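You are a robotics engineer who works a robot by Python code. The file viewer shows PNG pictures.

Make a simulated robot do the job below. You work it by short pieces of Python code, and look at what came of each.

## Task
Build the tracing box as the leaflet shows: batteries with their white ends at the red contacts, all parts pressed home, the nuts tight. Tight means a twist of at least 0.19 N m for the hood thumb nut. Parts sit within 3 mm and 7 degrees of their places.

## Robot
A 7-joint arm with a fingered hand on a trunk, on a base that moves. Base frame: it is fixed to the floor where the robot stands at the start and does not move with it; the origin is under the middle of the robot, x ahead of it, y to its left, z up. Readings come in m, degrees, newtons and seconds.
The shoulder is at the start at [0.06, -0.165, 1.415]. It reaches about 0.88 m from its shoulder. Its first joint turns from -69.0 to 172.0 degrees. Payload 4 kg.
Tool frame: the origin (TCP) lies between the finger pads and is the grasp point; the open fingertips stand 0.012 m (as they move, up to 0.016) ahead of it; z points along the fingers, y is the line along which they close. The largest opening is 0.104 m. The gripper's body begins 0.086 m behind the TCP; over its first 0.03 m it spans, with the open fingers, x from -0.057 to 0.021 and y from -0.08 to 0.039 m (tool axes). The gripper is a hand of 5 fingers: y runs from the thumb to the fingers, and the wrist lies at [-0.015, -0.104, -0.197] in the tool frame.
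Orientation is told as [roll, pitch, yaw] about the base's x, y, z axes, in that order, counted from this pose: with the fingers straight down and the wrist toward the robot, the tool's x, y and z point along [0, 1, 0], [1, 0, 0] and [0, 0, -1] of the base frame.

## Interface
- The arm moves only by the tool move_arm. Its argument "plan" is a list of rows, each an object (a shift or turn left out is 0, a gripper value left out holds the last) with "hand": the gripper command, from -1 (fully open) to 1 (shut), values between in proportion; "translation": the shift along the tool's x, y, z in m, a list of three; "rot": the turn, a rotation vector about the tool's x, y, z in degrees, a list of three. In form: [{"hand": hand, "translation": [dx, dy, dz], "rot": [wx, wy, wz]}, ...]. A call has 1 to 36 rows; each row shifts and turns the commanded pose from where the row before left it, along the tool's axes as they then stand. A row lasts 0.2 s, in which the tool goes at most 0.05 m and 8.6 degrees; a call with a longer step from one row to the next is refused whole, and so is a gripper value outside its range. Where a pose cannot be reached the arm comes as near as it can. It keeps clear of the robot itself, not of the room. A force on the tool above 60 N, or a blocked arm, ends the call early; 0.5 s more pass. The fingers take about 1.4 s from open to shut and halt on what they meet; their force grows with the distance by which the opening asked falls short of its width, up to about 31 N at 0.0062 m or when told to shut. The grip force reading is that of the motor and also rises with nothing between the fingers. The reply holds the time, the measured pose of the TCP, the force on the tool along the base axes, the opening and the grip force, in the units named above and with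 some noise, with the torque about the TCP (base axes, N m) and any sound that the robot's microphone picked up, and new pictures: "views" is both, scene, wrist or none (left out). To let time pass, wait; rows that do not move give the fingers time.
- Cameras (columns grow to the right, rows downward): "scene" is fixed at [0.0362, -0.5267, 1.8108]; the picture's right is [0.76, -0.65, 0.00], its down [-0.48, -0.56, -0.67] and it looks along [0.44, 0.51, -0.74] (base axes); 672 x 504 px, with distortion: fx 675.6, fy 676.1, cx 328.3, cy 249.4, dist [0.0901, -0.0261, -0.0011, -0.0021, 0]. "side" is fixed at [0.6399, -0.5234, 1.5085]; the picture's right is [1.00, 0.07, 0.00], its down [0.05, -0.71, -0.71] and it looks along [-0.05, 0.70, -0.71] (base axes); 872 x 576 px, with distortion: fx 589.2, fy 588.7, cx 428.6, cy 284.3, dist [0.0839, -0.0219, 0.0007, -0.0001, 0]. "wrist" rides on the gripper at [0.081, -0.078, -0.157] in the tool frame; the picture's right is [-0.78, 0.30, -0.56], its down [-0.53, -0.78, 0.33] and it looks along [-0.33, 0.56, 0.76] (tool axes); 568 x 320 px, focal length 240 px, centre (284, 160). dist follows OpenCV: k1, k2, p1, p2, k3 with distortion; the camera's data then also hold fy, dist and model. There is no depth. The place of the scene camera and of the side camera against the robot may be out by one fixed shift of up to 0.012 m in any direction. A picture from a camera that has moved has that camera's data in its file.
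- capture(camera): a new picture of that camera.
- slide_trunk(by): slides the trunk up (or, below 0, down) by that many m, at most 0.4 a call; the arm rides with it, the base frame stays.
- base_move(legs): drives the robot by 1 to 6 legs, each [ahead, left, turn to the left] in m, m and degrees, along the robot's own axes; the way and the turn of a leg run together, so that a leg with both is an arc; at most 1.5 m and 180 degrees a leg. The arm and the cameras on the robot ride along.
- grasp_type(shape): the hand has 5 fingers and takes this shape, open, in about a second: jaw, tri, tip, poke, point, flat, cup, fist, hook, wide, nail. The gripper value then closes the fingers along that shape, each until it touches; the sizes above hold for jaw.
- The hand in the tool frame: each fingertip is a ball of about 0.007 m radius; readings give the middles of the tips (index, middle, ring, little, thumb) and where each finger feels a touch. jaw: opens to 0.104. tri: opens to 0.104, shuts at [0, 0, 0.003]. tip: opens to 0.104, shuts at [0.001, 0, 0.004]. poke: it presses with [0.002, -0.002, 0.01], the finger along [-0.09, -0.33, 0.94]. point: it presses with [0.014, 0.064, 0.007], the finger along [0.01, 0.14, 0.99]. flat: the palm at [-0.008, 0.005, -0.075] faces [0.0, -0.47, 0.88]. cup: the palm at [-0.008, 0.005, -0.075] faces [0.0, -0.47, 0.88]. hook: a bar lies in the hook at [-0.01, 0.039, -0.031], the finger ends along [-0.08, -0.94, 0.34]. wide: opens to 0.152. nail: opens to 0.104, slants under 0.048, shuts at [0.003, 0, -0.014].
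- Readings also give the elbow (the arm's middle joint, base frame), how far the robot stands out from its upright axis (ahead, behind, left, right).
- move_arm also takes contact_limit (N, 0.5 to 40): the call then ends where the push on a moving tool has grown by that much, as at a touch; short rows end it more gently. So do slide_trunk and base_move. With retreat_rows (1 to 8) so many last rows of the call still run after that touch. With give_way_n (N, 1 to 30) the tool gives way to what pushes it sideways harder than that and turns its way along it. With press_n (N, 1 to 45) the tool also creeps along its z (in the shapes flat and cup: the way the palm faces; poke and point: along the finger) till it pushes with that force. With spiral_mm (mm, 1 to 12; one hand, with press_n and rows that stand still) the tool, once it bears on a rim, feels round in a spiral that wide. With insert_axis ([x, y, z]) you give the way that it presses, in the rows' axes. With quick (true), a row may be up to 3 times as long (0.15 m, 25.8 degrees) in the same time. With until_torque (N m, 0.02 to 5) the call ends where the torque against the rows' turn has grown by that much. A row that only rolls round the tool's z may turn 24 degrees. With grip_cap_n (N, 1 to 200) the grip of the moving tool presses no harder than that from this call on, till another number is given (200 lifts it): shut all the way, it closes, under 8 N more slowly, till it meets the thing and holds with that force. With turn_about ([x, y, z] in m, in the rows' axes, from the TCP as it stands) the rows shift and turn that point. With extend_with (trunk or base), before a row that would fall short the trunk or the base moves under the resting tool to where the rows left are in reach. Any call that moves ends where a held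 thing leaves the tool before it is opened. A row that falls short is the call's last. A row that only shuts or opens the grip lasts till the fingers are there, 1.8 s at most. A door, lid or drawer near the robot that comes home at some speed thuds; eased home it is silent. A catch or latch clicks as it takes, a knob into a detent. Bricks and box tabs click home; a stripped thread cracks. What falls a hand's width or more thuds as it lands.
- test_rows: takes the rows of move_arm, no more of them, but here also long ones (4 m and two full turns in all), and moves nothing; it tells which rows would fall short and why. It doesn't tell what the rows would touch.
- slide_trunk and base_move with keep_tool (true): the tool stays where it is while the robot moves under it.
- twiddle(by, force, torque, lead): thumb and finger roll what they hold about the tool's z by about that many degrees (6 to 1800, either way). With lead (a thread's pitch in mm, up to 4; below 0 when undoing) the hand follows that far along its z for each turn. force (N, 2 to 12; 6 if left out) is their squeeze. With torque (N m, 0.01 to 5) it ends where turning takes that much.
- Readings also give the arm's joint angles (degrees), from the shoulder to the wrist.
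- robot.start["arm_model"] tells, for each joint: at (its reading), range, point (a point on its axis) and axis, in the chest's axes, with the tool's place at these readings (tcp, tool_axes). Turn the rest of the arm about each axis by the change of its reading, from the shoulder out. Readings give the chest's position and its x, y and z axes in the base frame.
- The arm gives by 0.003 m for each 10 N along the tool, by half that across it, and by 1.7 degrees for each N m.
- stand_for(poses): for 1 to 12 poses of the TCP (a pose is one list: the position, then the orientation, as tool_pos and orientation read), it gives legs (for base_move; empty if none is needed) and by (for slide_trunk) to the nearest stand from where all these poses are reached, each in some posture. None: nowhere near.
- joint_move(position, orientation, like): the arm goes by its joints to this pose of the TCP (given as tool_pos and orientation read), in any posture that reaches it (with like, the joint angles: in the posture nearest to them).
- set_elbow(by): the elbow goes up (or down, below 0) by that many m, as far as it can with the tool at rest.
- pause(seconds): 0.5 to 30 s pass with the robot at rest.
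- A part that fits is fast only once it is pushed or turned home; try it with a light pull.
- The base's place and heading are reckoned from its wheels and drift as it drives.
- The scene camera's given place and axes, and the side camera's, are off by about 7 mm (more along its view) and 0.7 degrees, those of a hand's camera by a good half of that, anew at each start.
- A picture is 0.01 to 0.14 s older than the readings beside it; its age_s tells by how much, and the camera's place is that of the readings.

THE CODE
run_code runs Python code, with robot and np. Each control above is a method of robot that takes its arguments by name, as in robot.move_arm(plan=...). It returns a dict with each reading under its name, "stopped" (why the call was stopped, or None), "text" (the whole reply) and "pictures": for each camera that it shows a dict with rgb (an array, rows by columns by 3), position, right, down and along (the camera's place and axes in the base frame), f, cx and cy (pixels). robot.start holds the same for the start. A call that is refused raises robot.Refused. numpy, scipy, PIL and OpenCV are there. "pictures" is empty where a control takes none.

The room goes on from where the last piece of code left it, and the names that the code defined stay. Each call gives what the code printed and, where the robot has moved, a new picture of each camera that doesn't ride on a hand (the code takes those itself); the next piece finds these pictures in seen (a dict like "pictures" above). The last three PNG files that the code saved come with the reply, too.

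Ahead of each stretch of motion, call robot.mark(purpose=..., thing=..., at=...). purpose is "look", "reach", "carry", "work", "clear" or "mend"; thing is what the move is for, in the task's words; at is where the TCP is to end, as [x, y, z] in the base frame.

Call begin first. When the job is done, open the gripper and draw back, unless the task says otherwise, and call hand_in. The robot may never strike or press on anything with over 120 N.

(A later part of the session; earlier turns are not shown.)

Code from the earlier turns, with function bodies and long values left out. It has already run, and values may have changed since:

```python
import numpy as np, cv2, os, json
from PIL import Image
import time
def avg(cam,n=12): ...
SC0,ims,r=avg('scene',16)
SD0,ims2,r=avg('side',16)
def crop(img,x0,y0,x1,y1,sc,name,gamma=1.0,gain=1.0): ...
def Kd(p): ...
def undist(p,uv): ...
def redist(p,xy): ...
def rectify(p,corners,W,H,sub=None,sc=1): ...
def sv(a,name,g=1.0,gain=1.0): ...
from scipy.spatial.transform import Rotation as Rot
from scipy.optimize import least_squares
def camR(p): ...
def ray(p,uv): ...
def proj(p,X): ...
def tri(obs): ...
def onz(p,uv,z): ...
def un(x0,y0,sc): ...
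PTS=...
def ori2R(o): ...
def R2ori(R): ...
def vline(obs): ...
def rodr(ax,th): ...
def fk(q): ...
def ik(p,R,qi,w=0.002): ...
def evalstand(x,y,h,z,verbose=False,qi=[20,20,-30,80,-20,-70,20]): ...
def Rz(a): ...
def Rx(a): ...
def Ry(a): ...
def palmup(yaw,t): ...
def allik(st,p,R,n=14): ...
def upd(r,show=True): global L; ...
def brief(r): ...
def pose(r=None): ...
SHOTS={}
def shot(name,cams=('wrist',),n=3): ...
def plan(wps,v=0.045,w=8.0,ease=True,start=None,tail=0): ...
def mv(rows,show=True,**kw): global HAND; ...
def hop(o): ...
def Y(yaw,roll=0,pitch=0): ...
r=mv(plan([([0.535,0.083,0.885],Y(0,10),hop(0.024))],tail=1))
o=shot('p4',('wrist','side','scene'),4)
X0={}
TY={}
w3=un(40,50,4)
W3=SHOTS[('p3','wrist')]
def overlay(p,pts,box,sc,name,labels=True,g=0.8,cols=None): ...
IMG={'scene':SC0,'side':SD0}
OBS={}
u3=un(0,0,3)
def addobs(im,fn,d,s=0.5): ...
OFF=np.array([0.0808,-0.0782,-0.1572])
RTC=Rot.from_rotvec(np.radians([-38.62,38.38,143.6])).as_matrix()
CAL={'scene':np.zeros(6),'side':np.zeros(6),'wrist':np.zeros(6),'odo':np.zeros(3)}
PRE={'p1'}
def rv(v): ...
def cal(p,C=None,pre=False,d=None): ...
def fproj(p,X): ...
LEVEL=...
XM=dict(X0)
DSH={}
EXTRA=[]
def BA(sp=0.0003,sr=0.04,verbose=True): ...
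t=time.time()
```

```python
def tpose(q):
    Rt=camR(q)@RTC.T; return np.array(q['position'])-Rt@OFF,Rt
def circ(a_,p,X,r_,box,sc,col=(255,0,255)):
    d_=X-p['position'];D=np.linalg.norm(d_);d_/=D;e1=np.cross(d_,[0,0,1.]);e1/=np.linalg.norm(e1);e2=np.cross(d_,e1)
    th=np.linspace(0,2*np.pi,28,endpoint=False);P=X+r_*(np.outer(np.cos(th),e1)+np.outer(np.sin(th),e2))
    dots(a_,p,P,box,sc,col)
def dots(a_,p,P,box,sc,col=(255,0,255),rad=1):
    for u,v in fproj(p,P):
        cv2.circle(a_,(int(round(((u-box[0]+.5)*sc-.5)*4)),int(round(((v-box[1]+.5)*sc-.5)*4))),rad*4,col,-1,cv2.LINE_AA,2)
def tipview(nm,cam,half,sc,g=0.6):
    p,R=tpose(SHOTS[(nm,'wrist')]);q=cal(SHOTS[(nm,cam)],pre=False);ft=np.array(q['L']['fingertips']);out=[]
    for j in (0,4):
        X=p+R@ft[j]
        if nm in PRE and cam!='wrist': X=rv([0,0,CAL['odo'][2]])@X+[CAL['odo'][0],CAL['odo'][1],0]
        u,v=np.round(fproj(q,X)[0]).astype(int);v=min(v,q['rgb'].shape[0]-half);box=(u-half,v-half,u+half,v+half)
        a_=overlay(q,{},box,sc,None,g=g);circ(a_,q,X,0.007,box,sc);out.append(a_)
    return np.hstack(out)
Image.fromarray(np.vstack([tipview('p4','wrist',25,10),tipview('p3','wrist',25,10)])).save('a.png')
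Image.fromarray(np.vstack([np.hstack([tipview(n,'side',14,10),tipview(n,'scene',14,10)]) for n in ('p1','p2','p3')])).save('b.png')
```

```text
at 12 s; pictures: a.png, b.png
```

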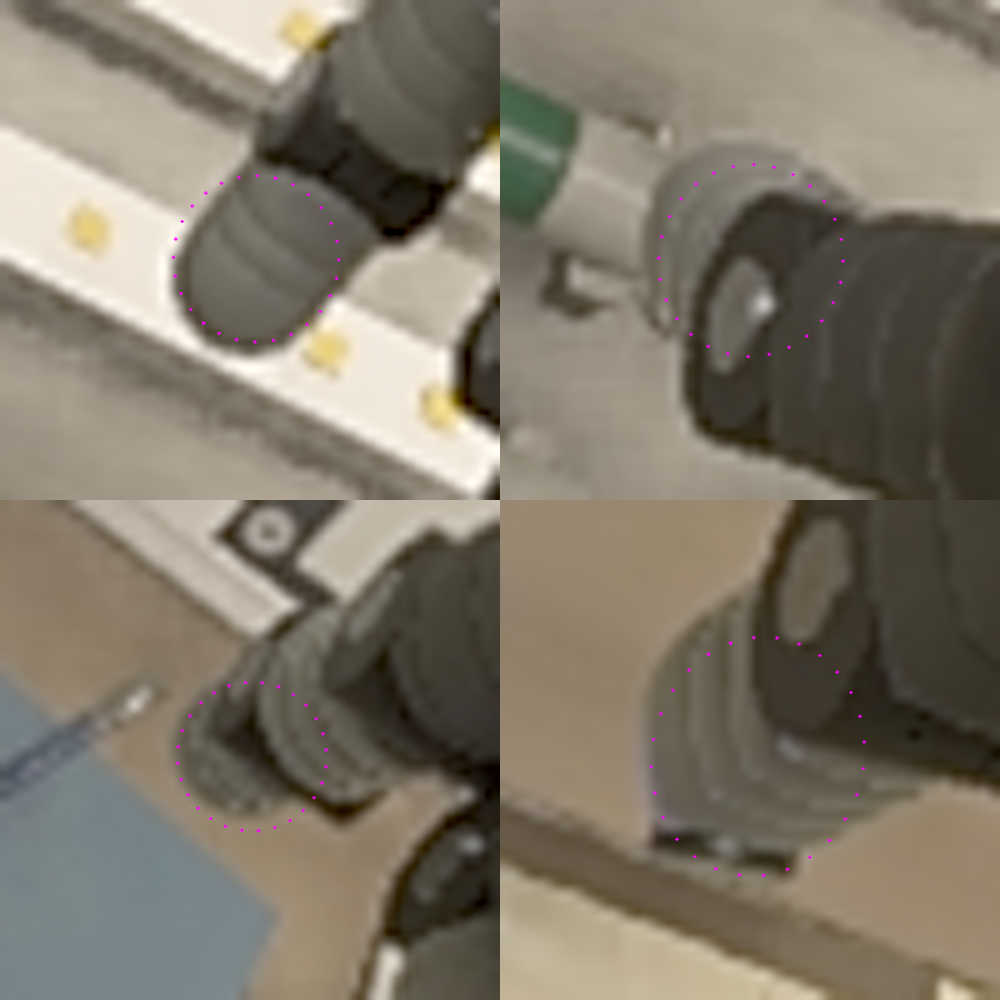

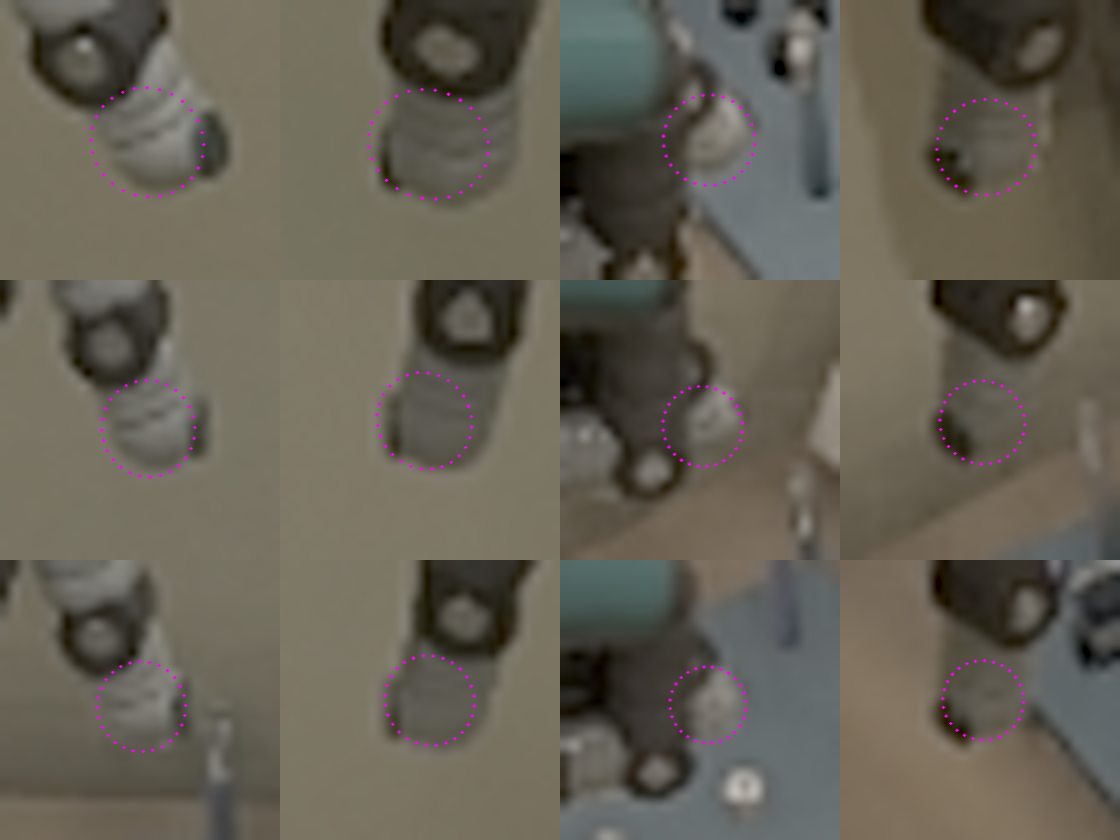

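```python
TIPOBS=[]
def addtip(nm,cam,j,du,dv,s):
    p,R=tpose(SHOTS[(nm,'wrist')]);q=SHOTS[(nm,cam)];ft=np.array(q['L']['fingertips']);X=p+R@ft[j]
    Xc=X
    if nm in PRE and cam!='wrist': Xc=rv([0,0,CAL['odo'][2]])@X+[CAL['odo'][0],CAL['odo'][1],0]
    TIPOBS.append((nm,cam,X,fproj(cal(q),Xc)[0]+np.array([du,dv])/10,s))
for a_ in [('p4','wrist',0,-9,6,1.0),('p4','wrist',4,-8,-2,1.0),('p3','wrist',0,-14,-8,0.9),('p3','wrist',4,-2,-6,1.2),
 ('p1','side',0,8,-2,.8),('p2','side',0,7,-6,.8),('p3','side',0,2,-6,.8),('p1','side',4,12,0,.8),('p2','side',4,12,0,.8),('p3','side',4,10,-3,.8),
 ('p1','scene',0,0,-10,.8),('p2','scene',0,2,-6,.8),('p3','scene',0,2,-5,.8),('p1','scene',4,4,4,.8),('p2','scene',4,2,3,.8),('p3','scene',4,0,3,.8)]: addtip(*a_)
def tipres(C,X,ix):
    out=[]
    for nm,cam,P,uv,s_ in TIPOBS:
        if nm in PRE and cam!='wrist': P=rv([0,0,C['odo'][2]])@P+[C['odo'][0],C['odo'][1],0]
        out.append((fproj(cal(SHOTS[(nm,cam)],C),P)[0]-uv)/s_)
    return np.concatenate(out)
EXTRA[:]=[tipres]
from scipy import ndimage as ndi
RAD={'led':0.003,'ring':0.0045,'dark':0.004,'white':0.0055}
def refine(q,X,ty,rad=None,dbg=None):
    """sub-pixel centre of a flat horizontal mark near X; works on a metric top-down patch"""
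    rad=rad or RAD[ty]; S=10000; h=int(rad*1.9*S); 
    uv0=fproj(q,X)[0];H_,W_=q['rgb'].shape[:2]
    if not(4<uv0[0]<W_-5 and 4<uv0[1]<H_-5) or (X-q['position'])@q['along']<0.02: return None
    g_=np.arange(-h,h+1)/S;gx,gy=np.meshgrid(g_,g_)
    P=np.c_[X[0]+gx.ravel(),X[1]+gy.ravel(),np.full(gx.size,X[2])];uv=fproj(q,P).reshape(gx.shape+(2,)).astype(np.float32)
    A=cv2.remap(np.asarray(q['rgb'],np.float32),uv[...,0],uv[...,1],cv2.INTER_CUBIC);rr=np.hypot(gx,gy)
    if ty=='led': s_=(A[...,0]+A[...,1])/2-A[...,2]
    elif ty=='dark': s_=-A.mean(2)
    else: s_=A.mean(2)
    bg=np.median(s_[(rr>rad*1.15)&(rr<rad*1.6)]);pk=s_[rr<rad*1.1].max()
    if pk-bg<12: return None
    m=s_>bg+(0.62 if ty=='ring' else 0.5)*(pk-bg)
    if ty=='ring': m=ndi.binary_closing(m,iterations=6)|m;
    lab,n=ndi.label(m)
    if n==0: return None
    best=max(range(1,n+1),key=lambda i:((lab==i)&(rr<rad)).sum());m=lab==best
    if m[0].any() or m[-1].any() or m[:,0].any() or m[:,-1].any(): return None
    if ty=='ring':
        hull=cv2.convexHull(np.argwhere(m)[:,::-1].astype(np.int32));mm=np.zeros(m.shape,np.uint8);cv2.fillConvexPoly(mm,hull,1);m=mm>0
    Xn=np.array([X[0]+gx[m].mean(),X[1]+gy[m].mean(),X[2]])
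    return fproj(q,Xn)[0],Xn,np.sqrt(m.sum()/np.pi)/S
def C_(i): return cal(IMG[i],None,i in PRE,DSH.get(i))
def autoobs(i,keys=None,tol=0.0015,sig=0.25):
    q=C_(i);n=0
    for k in keys or TY:
        r_=refine(q,XM[k],TY[k])
        if r_ is None: continue
        px=np.linalg.norm(r_[0]-fproj(q,XM[k])[0])
        if px<1.3 or np.linalg.norm(r_[1]-XM[k])<tol: OBS[(i,k)]=(r_[0],sig);n+=1
    return n
for i in (1,2,3):
    A,B=XM[f'L{i}0'],XM[f'L{i}7']
    for j in range(1,7): XM[f'L{i}{j}']=A+(B-A)*j/7
for i in IMG: print(i,autoobs(i))
BA()
for nm,fn in (('p1','a.png'),('p4','b.png')):
    overlay(IMG[nm],{k:v[0] for (i,k),v in OBS.items() if i==nm},(0,0,420,320),3,fn,labels=False)
overlay(IMG['side'],{k:v[0] for (i,k),v in OBS.items() if i=='side'},(300,160,710,540),3,'c.png',labels=False);
```

```text
scene 54
side 54
p1 42
p2 16
p3 14
p4 25
scene [ 6.1416  2.4386 -1.8395] [-0.5959 -0.0397  0.5275]
side [ 5.1633 -4.02   -9.5695] [-0.1129  0.3077  0.0971]
wrist [ 2.4043 -1.2268 -1.3442] [ 0.0449  0.3083 -0.0023]
wrist sd [0.5336 0.4334 0.6849] [0.0928 0.0886 0.1218] odo [-0.0002 -0.0054  0.0037]
p1 47 rms 0.22 worst s1R 0.88 (array([-0.03, -0.01, -0.33]), array([ 0.01,  0.05, -0.  ]))
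p2 25 rms 0.4 worst n1 0.93 (array([0.21, 0.15, 0.34]), array([-0.01, -0.05,  0.  ]))
p3 18 rms 0.3 worst bFR 0.94 (array([-0.31, -0.03, -0.35]), array([-0.01,  0.06,  0.  ]))
p4 31 rms 0.17 worst bFR 0.44 (array([ 0.01, -0.1 ,  0.28]), array([ 0.01, -0.05, -0.01]))
scene 86 rms 0.32 worst bNL 1.29 
side 86 rms 0.28 worst bNL 1.24
at 12 s; pictures: a.png, b.png, c.png
```

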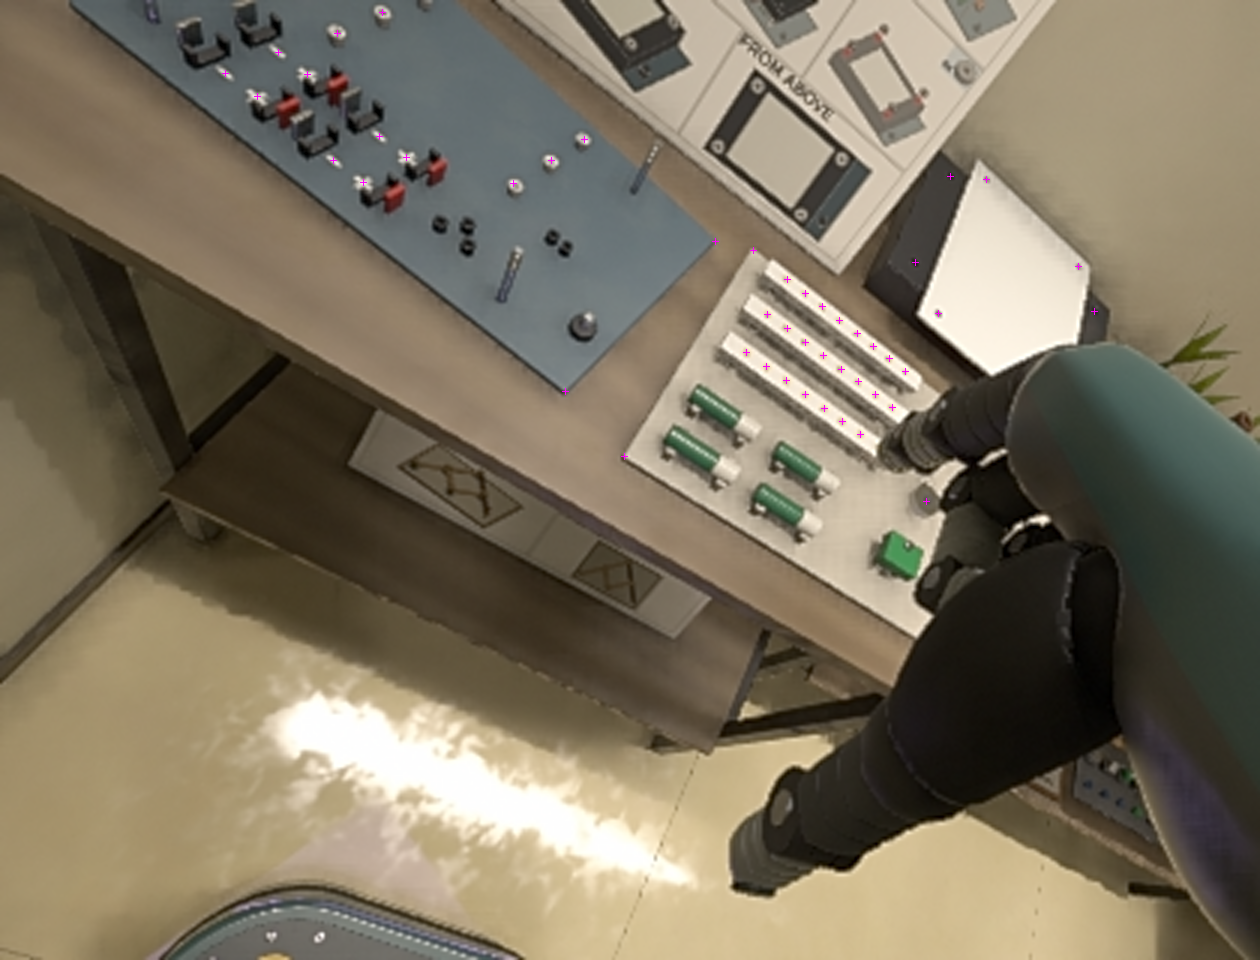

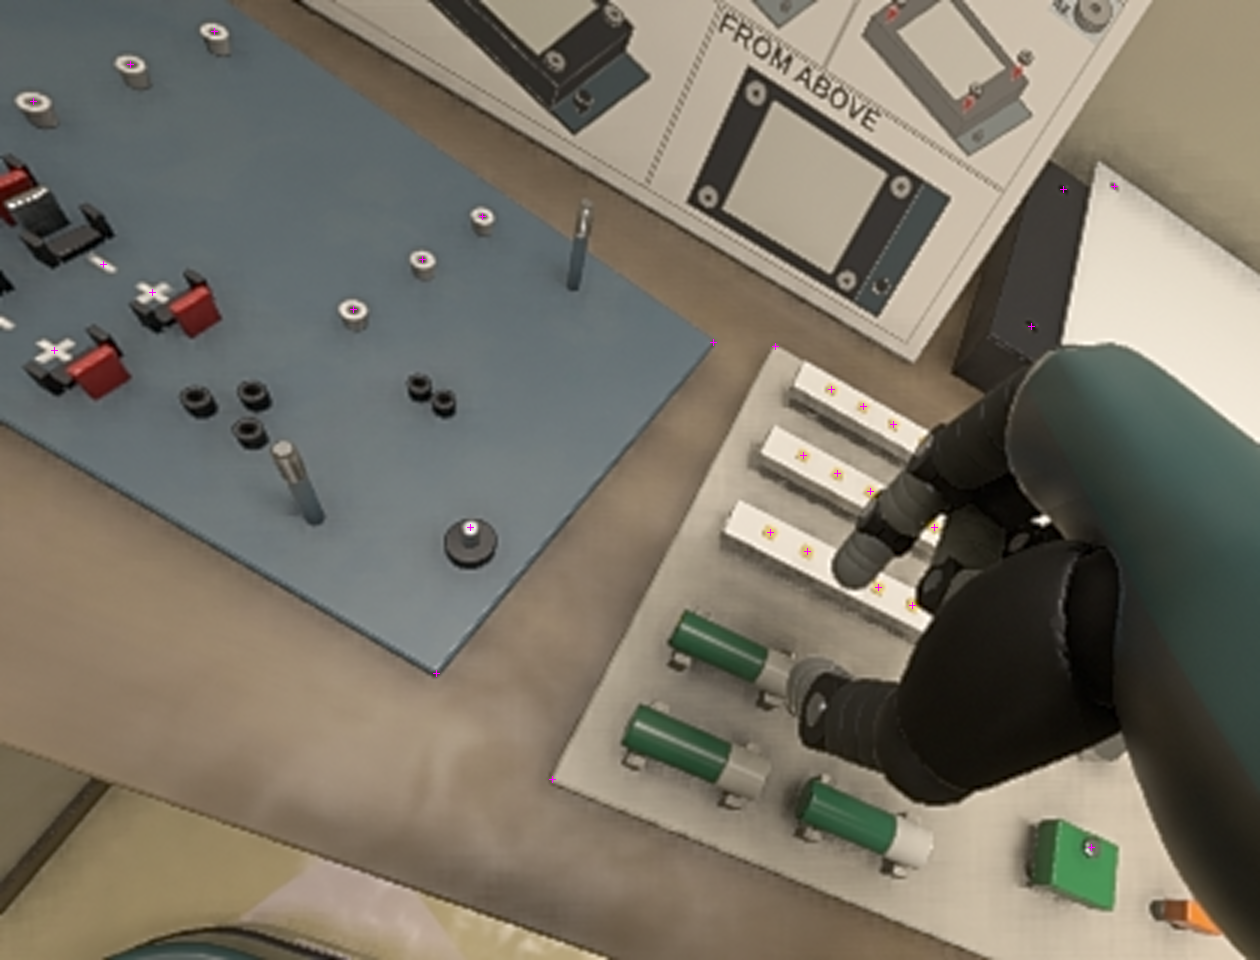

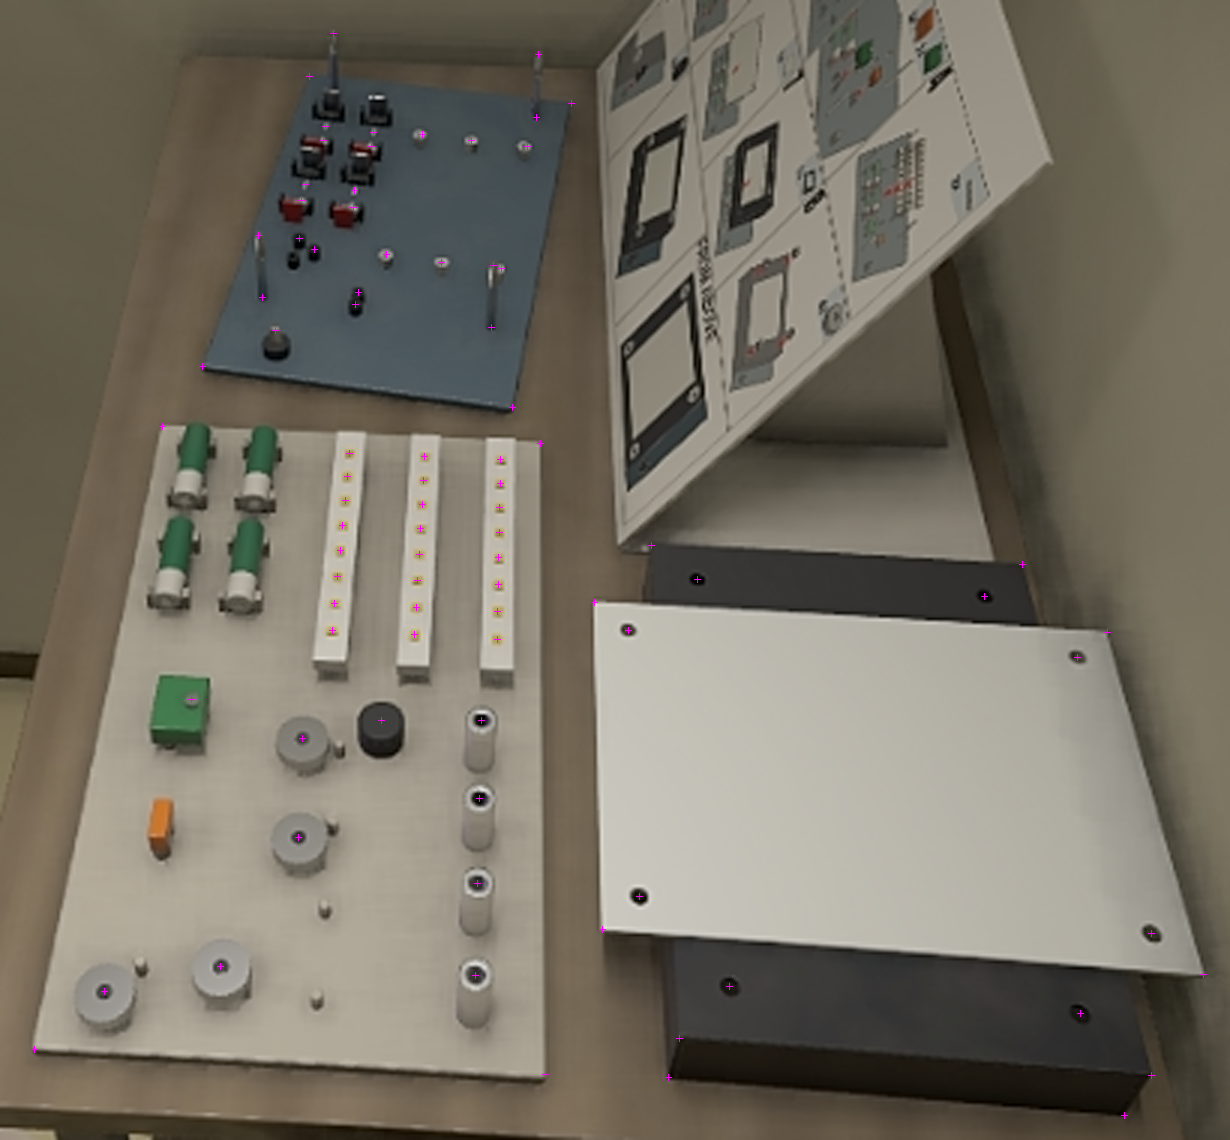

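```python
for k in XM:
    if k[0] in 'lL' and k[-1] not in '07': continue
    if k in ('b11','b21','or','r12','r22','k11','k21','k12','k22'): continue
    print(k,XM[k]*1000,end='; ')
print()
print('corner',vline([(C_('scene'),(336.4,10)),(C_('scene'),(336.4,30)),(C_('side'),(658.3,2)),(C_('side'),(653.2,20)),(C_('side'),(636.2,80))]))
def boardframe():
    a_=np.mean([XM[k] for k in ('s1L','s2L','s3L')],0)-np.mean([XM[k] for k in ('s1R','s2R','s3R')],0)
    yaw=np.degrees(np.arctan2(-a_[0],a_[1]))
    b_=XM['M11']+XM['M21']-XM['P12']-XM['P22']; c_=XM['bNL']+XM['bFL']-XM['bNR']-XM['bFR']
    print('yaw',yaw,np.degrees(np.arctan2(-b_[0],b_[1])),np.degrees(np.arctan2(-c_[0],c_[1])))
    return yaw
BY=boardframe()
def ortho(q,c0,yaw,z,hx,hy,ppm=6,g=0.7,grid=5):
    """top view: image up = local +x, image left = local +y; mm"""
    xs=np.arange(hx,-hx,-1/ppm)-.5/ppm;ys=np.arange(hy,-hy,-1/ppm)-.5/ppm;gy,gx=np.meshgrid(ys,xs)
    P=(np.c_[gx.ravel(),gy.ravel(),np.zeros(gx.size)]/1000)@Rz(yaw).T+[c0[0],c0[1],z]
    uv=fproj(q,P).reshape(gx.shape+(2,)).astype(np.float32)
    A=cv2.remap(np.asarray(q['rgb'],np.float32),uv[...,0],uv[...,1],cv2.INTER_CUBIC)
    A=np.ascontiguousarray((np.clip(A/255,0,1)**g*255).astype(np.uint8))
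    if grid:
        for x in range(-(int(hx)//grid)*grid,int(hx)+1,grid):
            for y in range(-(int(hy)//grid)*grid,int(hy)+1,grid):
                cv2.circle(A,(int((hy-y)*ppm),int((hx-x)*ppm)),2 if (x==0 or y==0) else 1,(0,255,255) if (x==0 or y==0) else (255,0,255),-1)
    return A
HC=np.mean([XM[k] for k in ('P11','P21','P12','P22','M11','M21','M12','M22')],0);print(HC)
for k in ('P11','P21','P12','P22','M11','M21','M12','M22'): print(k,(Rz(BY).T@(XM[k]-HC))*1000)
Image.fromarray(np.vstack([ortho(C_('p3'),HC,BY,HC[2]+dz,32,75,7) for dz in (0.005,0.015)])).save('a.png')
Image.fromarray(np.vstack([ortho(C_(i),[0.525,0.06],0,0.799,35,70,7) for i in ('p4','side')])).save('b.png')
crop(IMG['p4']['rgb'],0,40,110,160,9,'c.png',0.55)
```

```text
bNL [533.4806 461.5013 788.1845]; bFL [709.5808 439.6221 788.2639]; bFR [673.5875 154.8624 788.1288]; bNR [498.0398 176.7686 788.1217]; pFLb [686.9898 421.8823 787.9593]; pFRb [661.4567 218.2429 788.1088]; pNRb [526.1496 233.4225 789.8379]; pNLt [552.2556 436.9494 837.937 ]; pFLt [685.6817 421.5461 837.9515]; pFRt [659.6999 216.4909 837.9088]; pNRt [526.3668 234.5875 837.9474]; s1L [612.316  388.0166 795.8617]; s2L [645.7826 383.6416 795.9426]; s3L [679.8345 379.8029 795.5822]; s1R [597.5468 269.3752 795.9899]; s2R [630.9056 264.9129 796.1789]; s3R [665.3721 260.6607 795.7888]; shaft [539.8132 190.4168 805.6636]; tNL [482.5494 128.6303 787.1814]; tFL [690.3131 129.3827 787.1864]; tFR [ 691.2794 -216.2408  787.164 ]; tNR [ 483.8793 -217.869   787.1482]; sp1 [661.3397 -73.6114 821.5851]; sp2 [ 661.4523 -113.5017  821.5783]; sp3 [ 661.3229 -153.3722  821.5913]; sp4 [ 661.6704 -193.185   821.5674]; n1 [579.7923 -74.1772 800.064 ]; n2 [ 583.2141 -124.6296  800.0396]; n3 [ 556.795  -185.5262  800.0756]; n4 [ 510.4258 -198.9138  800.0758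]; knob [615.3826 -64.5548 802.6612]; gdot [527.6698 -64.2852 811.8431]; dNL [728.8782 -19.7624 822.505 ]; dNR [ 728.3844 -155.2005  822.4501]; dFL [933.7111 -20.4548 822.4939]; dFR [ 933.4055 -155.7411  822.4511]; dcNL [713.3501  -4.381  822.439 ]; dcNR [ 712.4794 -171.1118  822.4671]; dcFL [950.4648  -4.7058 822.4664]; dcFR [ 949.2074 -171.6857  822.4782]; hNL [763.8396  14.9401 819.8513]; hFL [899.1183  14.4587 819.516 ]; hNR [ 762.9932 -190.0767  819.696 ]; hFR [ 898.3683 -190.6221  819.6901]; hcNL [742.4914  35.6155 818.2469]; hcFL [919.9546  33.6485 820.9476]; hcNR [ 742.1403 -211.2961  817.3637]; hcFR [ 919.91   -212.3575  818.8991]; hbNR [ 741.6607 -211.7494  782.6997]; hbFR [ 919.4541 -212.9822  784.4658]; g1 [543.4407 281.9847 795.246 ]; g2 [553.4407 272.1194 795.3893]; o1 [582.6263 235.6605 795.0541]; o2 [581.9759 225.5039 795.1741]; L10 [588.3986  98.254  806.6953]; L17 [588.6974 -17.3495 806.6257]; L20 [628.203   98.4285 806.6822]; L27 [628.6414 -17.3302 806.6594]; L30 [668.0283  98.4873 806.6174]; L37 [668.1073 -17.4037 806.7257]; P11 [548.4323 386.1057 788.34  ]; P21 [580.0868 382.2171 788.3137]; P12 [540.5313 324.5963 788.5037]; P22 [572.346  320.7309 788.3553]; M11 [549.4748 402.7503 788.288 ]; M21 [581.2375 398.7842 788.2715]; M12 [541.7608 341.348  788.4062]; M22 [573.5869 337.316  788.3412]; 
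corner [0.9528 0.5028]
yaw -7.052934318996038 -6.513550145595752 -7.14952822768281
[0.5609 0.3617 0.7884]
P11 [-15.3981  22.6554  -0.0125]
P21 [16.4944 22.683  -0.0387]
P12 [-15.6867 -39.3587   0.1512]
P22 [ 16.3618 -39.2884   0.0029]
M11 [-16.4071  39.3021  -0.0645]
M21 [15.6022 39.266  -0.0809]
M12 [-16.5235 -22.5828   0.0537]
M22 [ 15.557  -22.6765  -0.0112]
at 12 s; pictures: a.png, b.png, c.png
```

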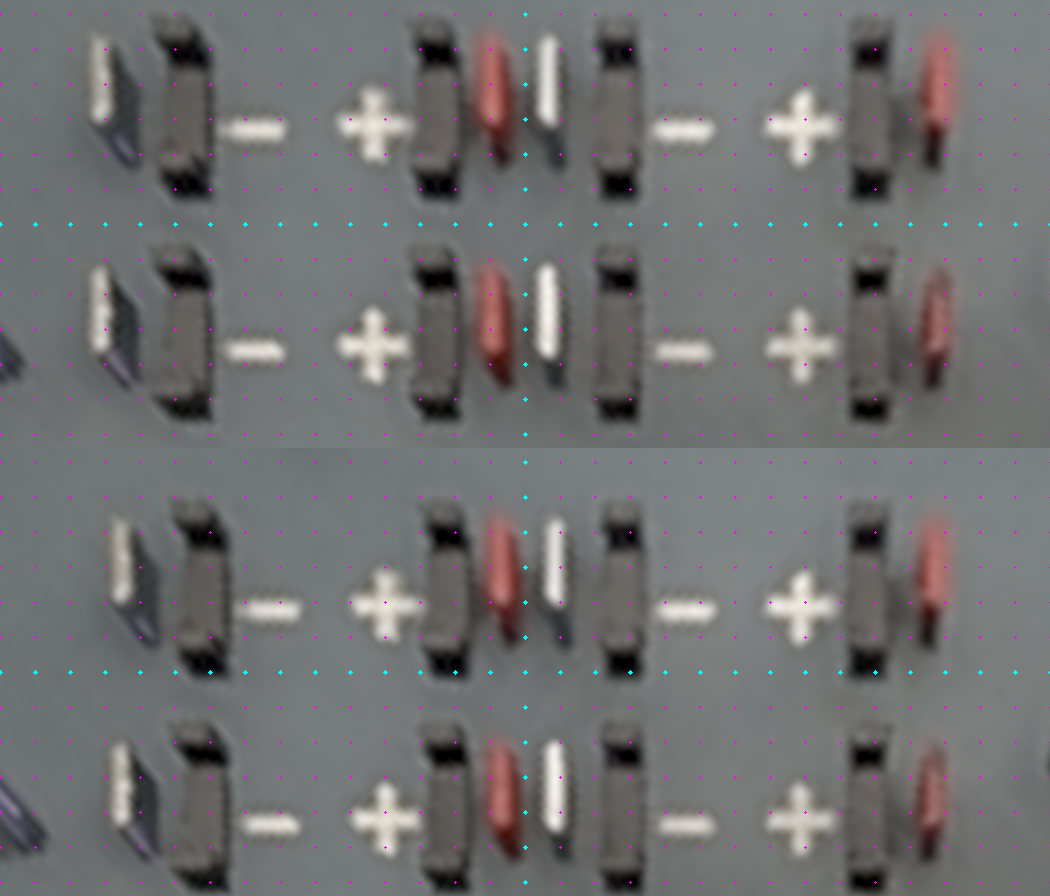

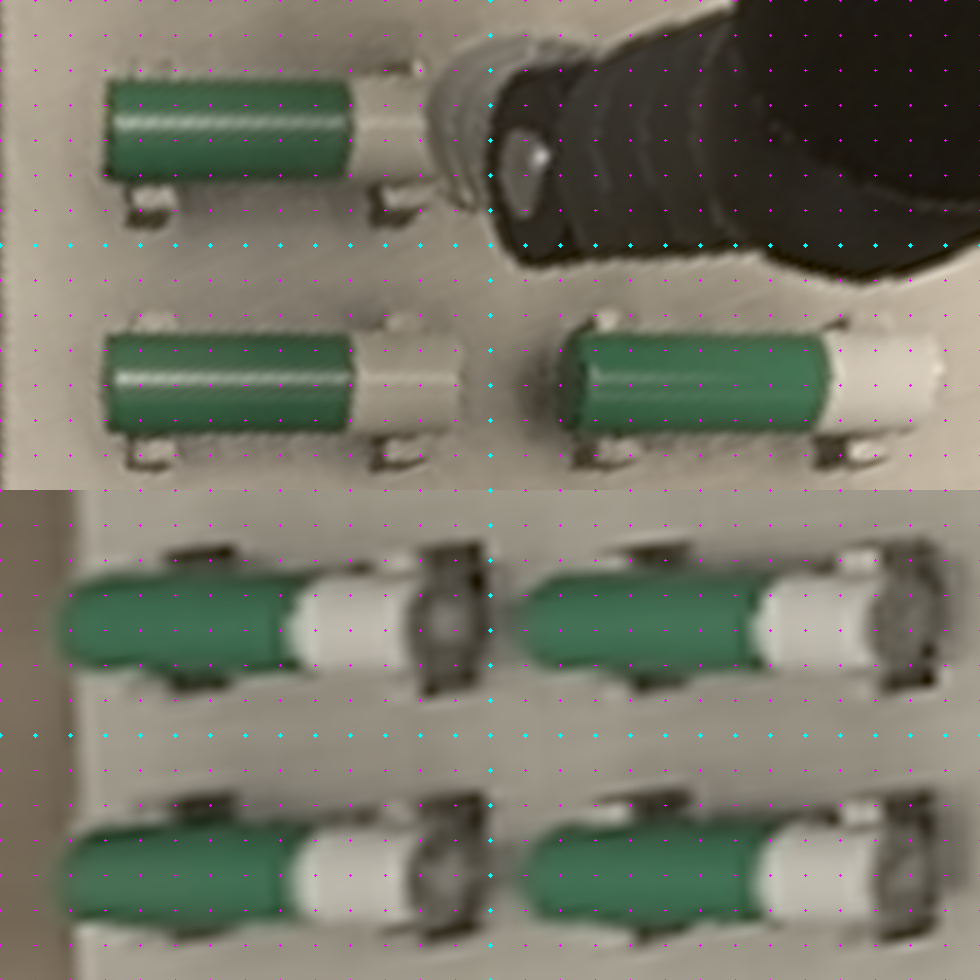

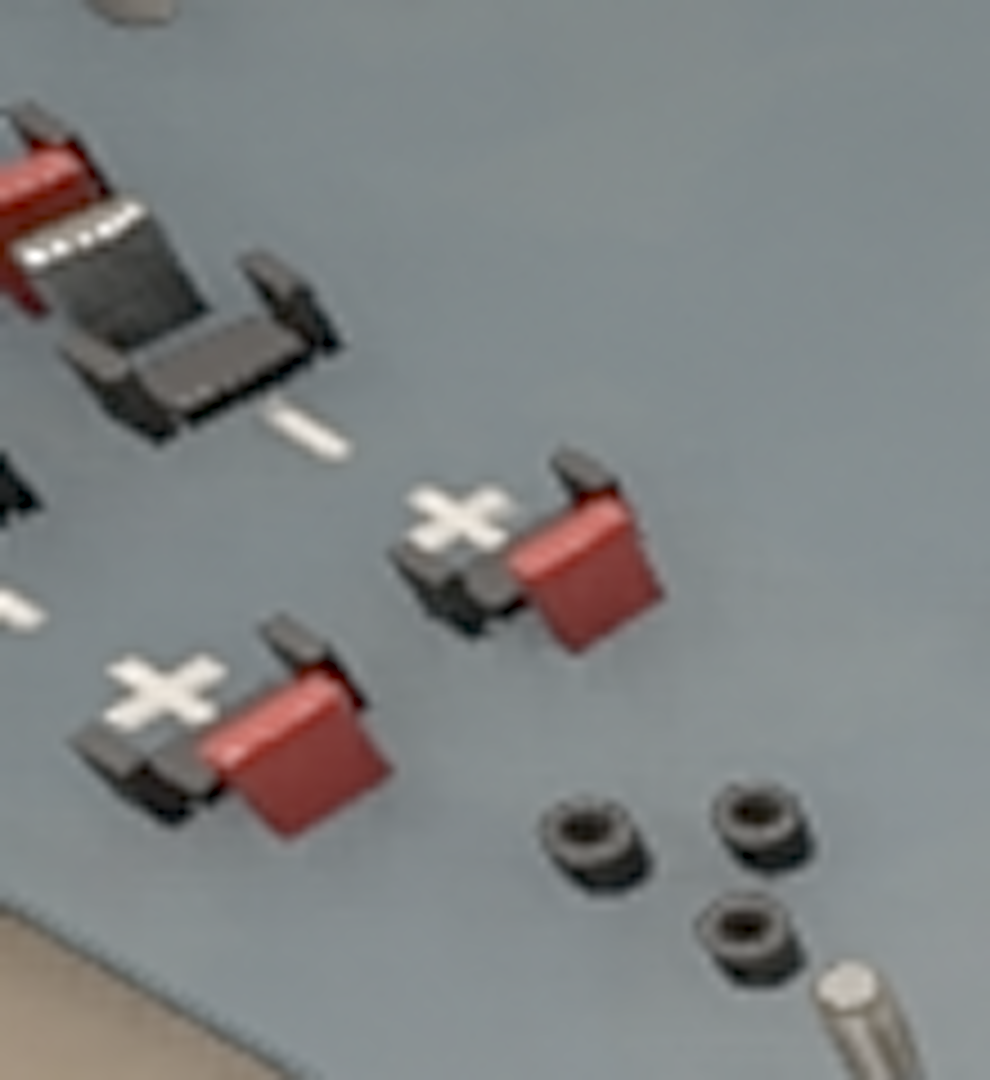

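```python
BY=-7.1; ZB=0.7883
def loc(X): return Rz(BY).T@(np.asarray(X)-HC)*1000
def glob(x,y,z=0): return HC+Rz(BY)@np.array([x,y,z])/1000
u9=un(0,40,9);q=C_('p4')
for nm,uv in dict(r22a=(578,655),r22b=(666,595),r12a=(290,840),r12b=(393,770),sad22a=(160,442),sad22b=(343,348),k22a=(122,348),k22b=(208,305)).items(): print(nm,loc(onz(q,u9(*uv),ZB)))
def boxw(c0,yaw,hx,hy,z0,z1,n=8):
    P=[]
    t_=np.linspace(-1,1,n)
    for z in (z0,z1):
        for s_ in (-1,1): P+=[(hx*x,s_*hy,z) for x in t_]+[(s_*hx,hy*x,z) for x in t_]
    for sx in (-1,1):
        for sy in (-1,1): P+=[(sx*hx,sy*hy,z0+(z1-z0)*(x+1)/2) for x in t_]
    return np.array(P)/1000@Rz(yaw).T+c0
def cylw(c0,ax,r_,l0,l1,q=None,n=24):
    ax=np.array(ax,float);ax/=np.linalg.norm(ax);e1=np.cross(ax,[0.3,0.5,0.81]);e1/=np.linalg.norm(e1);e2=np.cross(ax,e1);th=np.linspace(0,2*np.pi,n,endpoint=False)
    ring=r_*(np.outer(np.cos(th),e1)+np.outer(np.sin(th),e2));P=[c0+ring+ax*l0,c0+ring+ax*l1]
    if q is not None:
        s_=np.cross(ax,c0-q['position']);s_/=np.linalg.norm(s_)
        for sg in (-1,1): P.append(c0+sg*r_*s_+np.outer(np.linspace(l0,l1,10),ax))
    return np.vstack(P)
def view(q,X,half,sc,wires=(),g=0.7):
    u,v=np.round(fproj(q,X)[0]).astype(int);H_,W_=q['rgb'].shape[:2];hx,hy=(half,half) if np.isscalar(half) else half
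    u=int(np.clip(u,hx,W_-hx));v=int(np.clip(v,hy,H_-hy));box=(u-hx,v-hy,u+hx,v+hy)
    a_=overlay(q,{},box,sc,None,g=g)
    for i,w_ in enumerate(wires): dots(a_,q,w_,box,sc,[(255,0,255),(0,255,255),(255,255,0)][i%3])
    return a_
def save(rows,name):
    rows=[np.hstack([np.pad(x,((0,max(y.shape[0] for y in r_)-x.shape[0]),(0,0),(0,0))) for x in r_]) for r_ in rows]
    Wm=max(r_.shape[1] for r_ in rows);Image.fromarray(np.vstack([np.pad(r_,((0,0),(0,Wm-r_.shape[1]),(0,0))) for r_ in rows])).save(name)
# silhouette fit of the green part of a battery
def greenmask(q): 
    A=q['rgb'];return (A[...,1]-A[...,0])/(A.sum(2)/3+15)
from scipy.spatial import ConvexHull
def hull_edges(q,P3):
    uv=fproj(q,P3);h=ConvexHull(uv);V=uv[h.vertices];return V
def edgepts(score,V,step=1.0,srch=3.0,thr=None):
    """half-level crossings of score along the normals of polygon V (ccw)"""
    out=[];cen=V.mean(0)
    for i in range(len(V)):
        A,B=V[i],V[(i+1)%len(V)];Ln=np.linalg.norm(B-A);nrm=np.array([B[1]-A[1],A[0]-B[0]])/Ln
        if nrm@(A-cen)<0: nrm=-nrm
        for t_ in (np.arange(max(1,int(Ln/step)))+.5)/max(1,int(Ln/step)):
            ss=np.arange(-srch,srch+.01,0.1);Pp=A+(B-A)*t_+np.outer(ss,nrm)
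            pr=ndi.map_coordinates(score,[Pp[:,1],Pp[:,0]],order=1,mode='nearest')
            lo,hi=pr[-8:].mean(),pr[:8].mean()
            if hi-lo<thr: continue
            j=np.argmax(pr<(hi+lo)/2);out.append(Pp[j])
    return np.array(out)
def polydist(V,E):
    A=V;B=np.roll(V,-1,0);n_=np.c_[B[:,1]-A[:,1],A[:,0]-B[:,0]];n_/=np.linalg.norm(n_,axis=1)[:,None];n_*=np.sign(((A-V.mean(0))*n_).sum(1))[:,None]
    return (E@n_.T-(A*n_).sum(1)).max(1)
def gscore(q): A=q['rgb'];return A[...,1]-(A[...,0]+A[...,2])/2*1.0-0.5*A[...,0]
def fitbat(c0,ims):
    x=np.r_[c0,0,0.007,0.035]
    mdl=lambda x:cylw(x[:3],Rz(x[3]*1000)@[0,1,0],x[4],0.025-x[5],0.025)
    for it in range(3):
        E={i:edgepts(gscore(IMG[i]),hull_edges(C_(i),mdl(x)),srch=2.5,thr=20) for i in ims}
        r_=least_squares(lambda x:np.concatenate([polydist(hull_edges(C_(i),mdl(x)),E[i]) for i in ims]),x,x_scale=0.001,loss='soft_l1',f_scale=0.3,diff_step=None);x=r_.x
    return x,np.sqrt(np.mean(r_.fun**2))
BAT={}
for k,c0,ims in (('FL',[0.5415,0.0895,0.799],['p4','p1','side','scene']),('NL',[0.5055,0.0895,0.799],['p4','p1','side','scene']),('NR',[0.5055,0.0235,0.799],['p4','p1','side','scene']),('FR',[0.5415,0.0235,0.799],['p1','side','scene'])):
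    x,er=fitbat(np.array(c0),ims);BAT[k]=x;print(k,x*1000,er)
save([[view(C_(i),BAT['NL'][:3],h_,s_,[cylw(BAT[k][:3],[0,1,0],0.007,-0.025,0.025,C_(i)) for k in BAT]) for i,h_,s_ in (('p4',50,6),('side',30,10))]],'a.png')
```

```text
r22a [ 10.4313 -59.3482  -0.0524]
r22b [ 21.6766 -59.0726  -0.0524]
r12a [-21.6682 -59.1776  -0.0524]
r12b [-10.4353 -58.8944  -0.0524]
sad22a [  6.0424 -15.6012  -0.0524]
sad22b [ 25.9218 -15.7984  -0.0524]
k22a [12.5314 -4.3633 -0.0524]
k22b [21.7588 -4.3195 -0.0524]
FL [540.9728  89.6552 799.8683   0.226    7.1109  33.2713] 0.3361704783151968
NL [505.0259  89.6491 799.8753   0.1263   7.1405  33.4711] 0.35375746257169277
NR [504.9849  23.6644 800.1072  -0.3175   7.1476  33.1515] 0.3373914333211123
FR [540.9689  23.6745 799.9637  -0.1937   7.3541  32.6088] 0.3871097891023925
at 12 s; pictures: a.png
```

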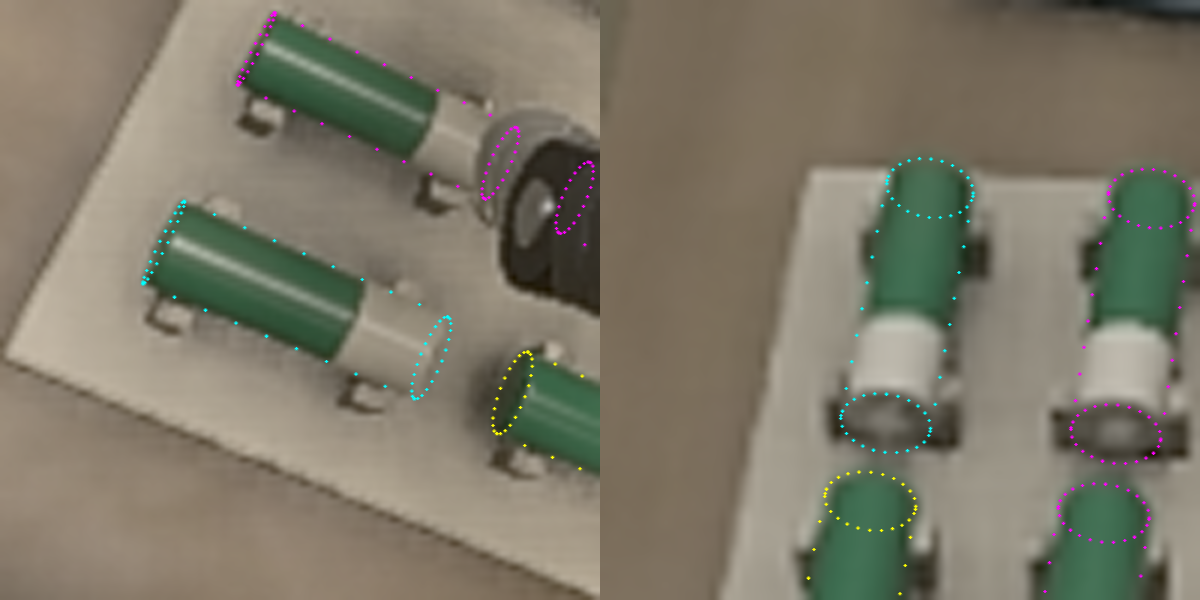

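```python
def pose(r=None):
    if r is not None: return np.array(r['tool_pos'],float),ori2R(r['orientation'])
    return tpose(robot.capture(camera='wrist')['pictures']['wrist'])
def st():
    p,R=pose();print('  true',p*1000,np.round(R2ori(R),2));return p,R
def look(name,cams=('wrist',),n=2):
    o=shot(name,cams,n);IMG[name]=o['wrist'];return C_(name)
PINCH=np.array([0.0005,-0.001,0.0037])
def tcp_for(X,R,off=None): return np.array(X)-R@(PINCH if off is None else off)
Rg=Y(0,10);cb=np.array([0.541,0.0893,0.800]);pg=tcp_for(cb,Rg)
robot.mark(purpose='reach',thing='battery',at=[float(x) for x in pg])
r=mv(plan([(pg+[0,0,0.045],Rg,hop(0.022),0.03),(pg+[0,0,0.02],Rg,None,0.015)],tail=1));st();print(pg*1000,r['fingertips'])
q=look('p5');p,R=tpose(IMG['p5']);ft=np.array(r['fingertips'])
a_=view(q,p,45,10,[cylw(cb,[0,1,0],0.007,-0.025,0.025,q)])
u,v=np.round(fproj(q,p)[0]).astype(int);box=(u-45,v-45)
circ(a_,q,p+R@ft[0],0.007,box,10,(0,255,255));circ(a_,q,p+R@ft[4],0.008,box,10,(0,255,255));Image.fromarray(a_).save('a.png')
print(robot.test_rows(plan=[{'translation':[0,0,0]}])['text'])
```

```text
time_s=13.7 | tool_p=[0.541, 0.0864, 0.8229] | orient=[10.0, 0.2, 0.2] | wrist_=[-0.4, 0.2, 0.2] | torque=[-0.01, 0.0, -0.03] | openin=0.022 | grippe=0.1 | stoppe=None
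   > joints allow a turn about the tool's z of: [90.0, -50.0]
  true [540.7262  88.2769 821.7612] [10.08  0.17  0.24]
[542.      88.1651 803.557 ] [[0.0, 0.0182, 0.0044], [-0.0093, -0.0033, -0.047], [-0.0246, -0.0071, -0.0558], [-0.0366, -0.0074, -0.0616], [0.0003, -0.0187, 0.003]]
every row is in reach
fingertips at the last pose, as now bent (base frame): [[0.559, 0.087, 0.818], [0.538, 0.069, 0.866], [0.534, 0.052, 0.873], [0.533, 0.039, 0.876], [0.522, 0.087, 0.819]]
at 14 s; pictures: scene, side, a.png
```

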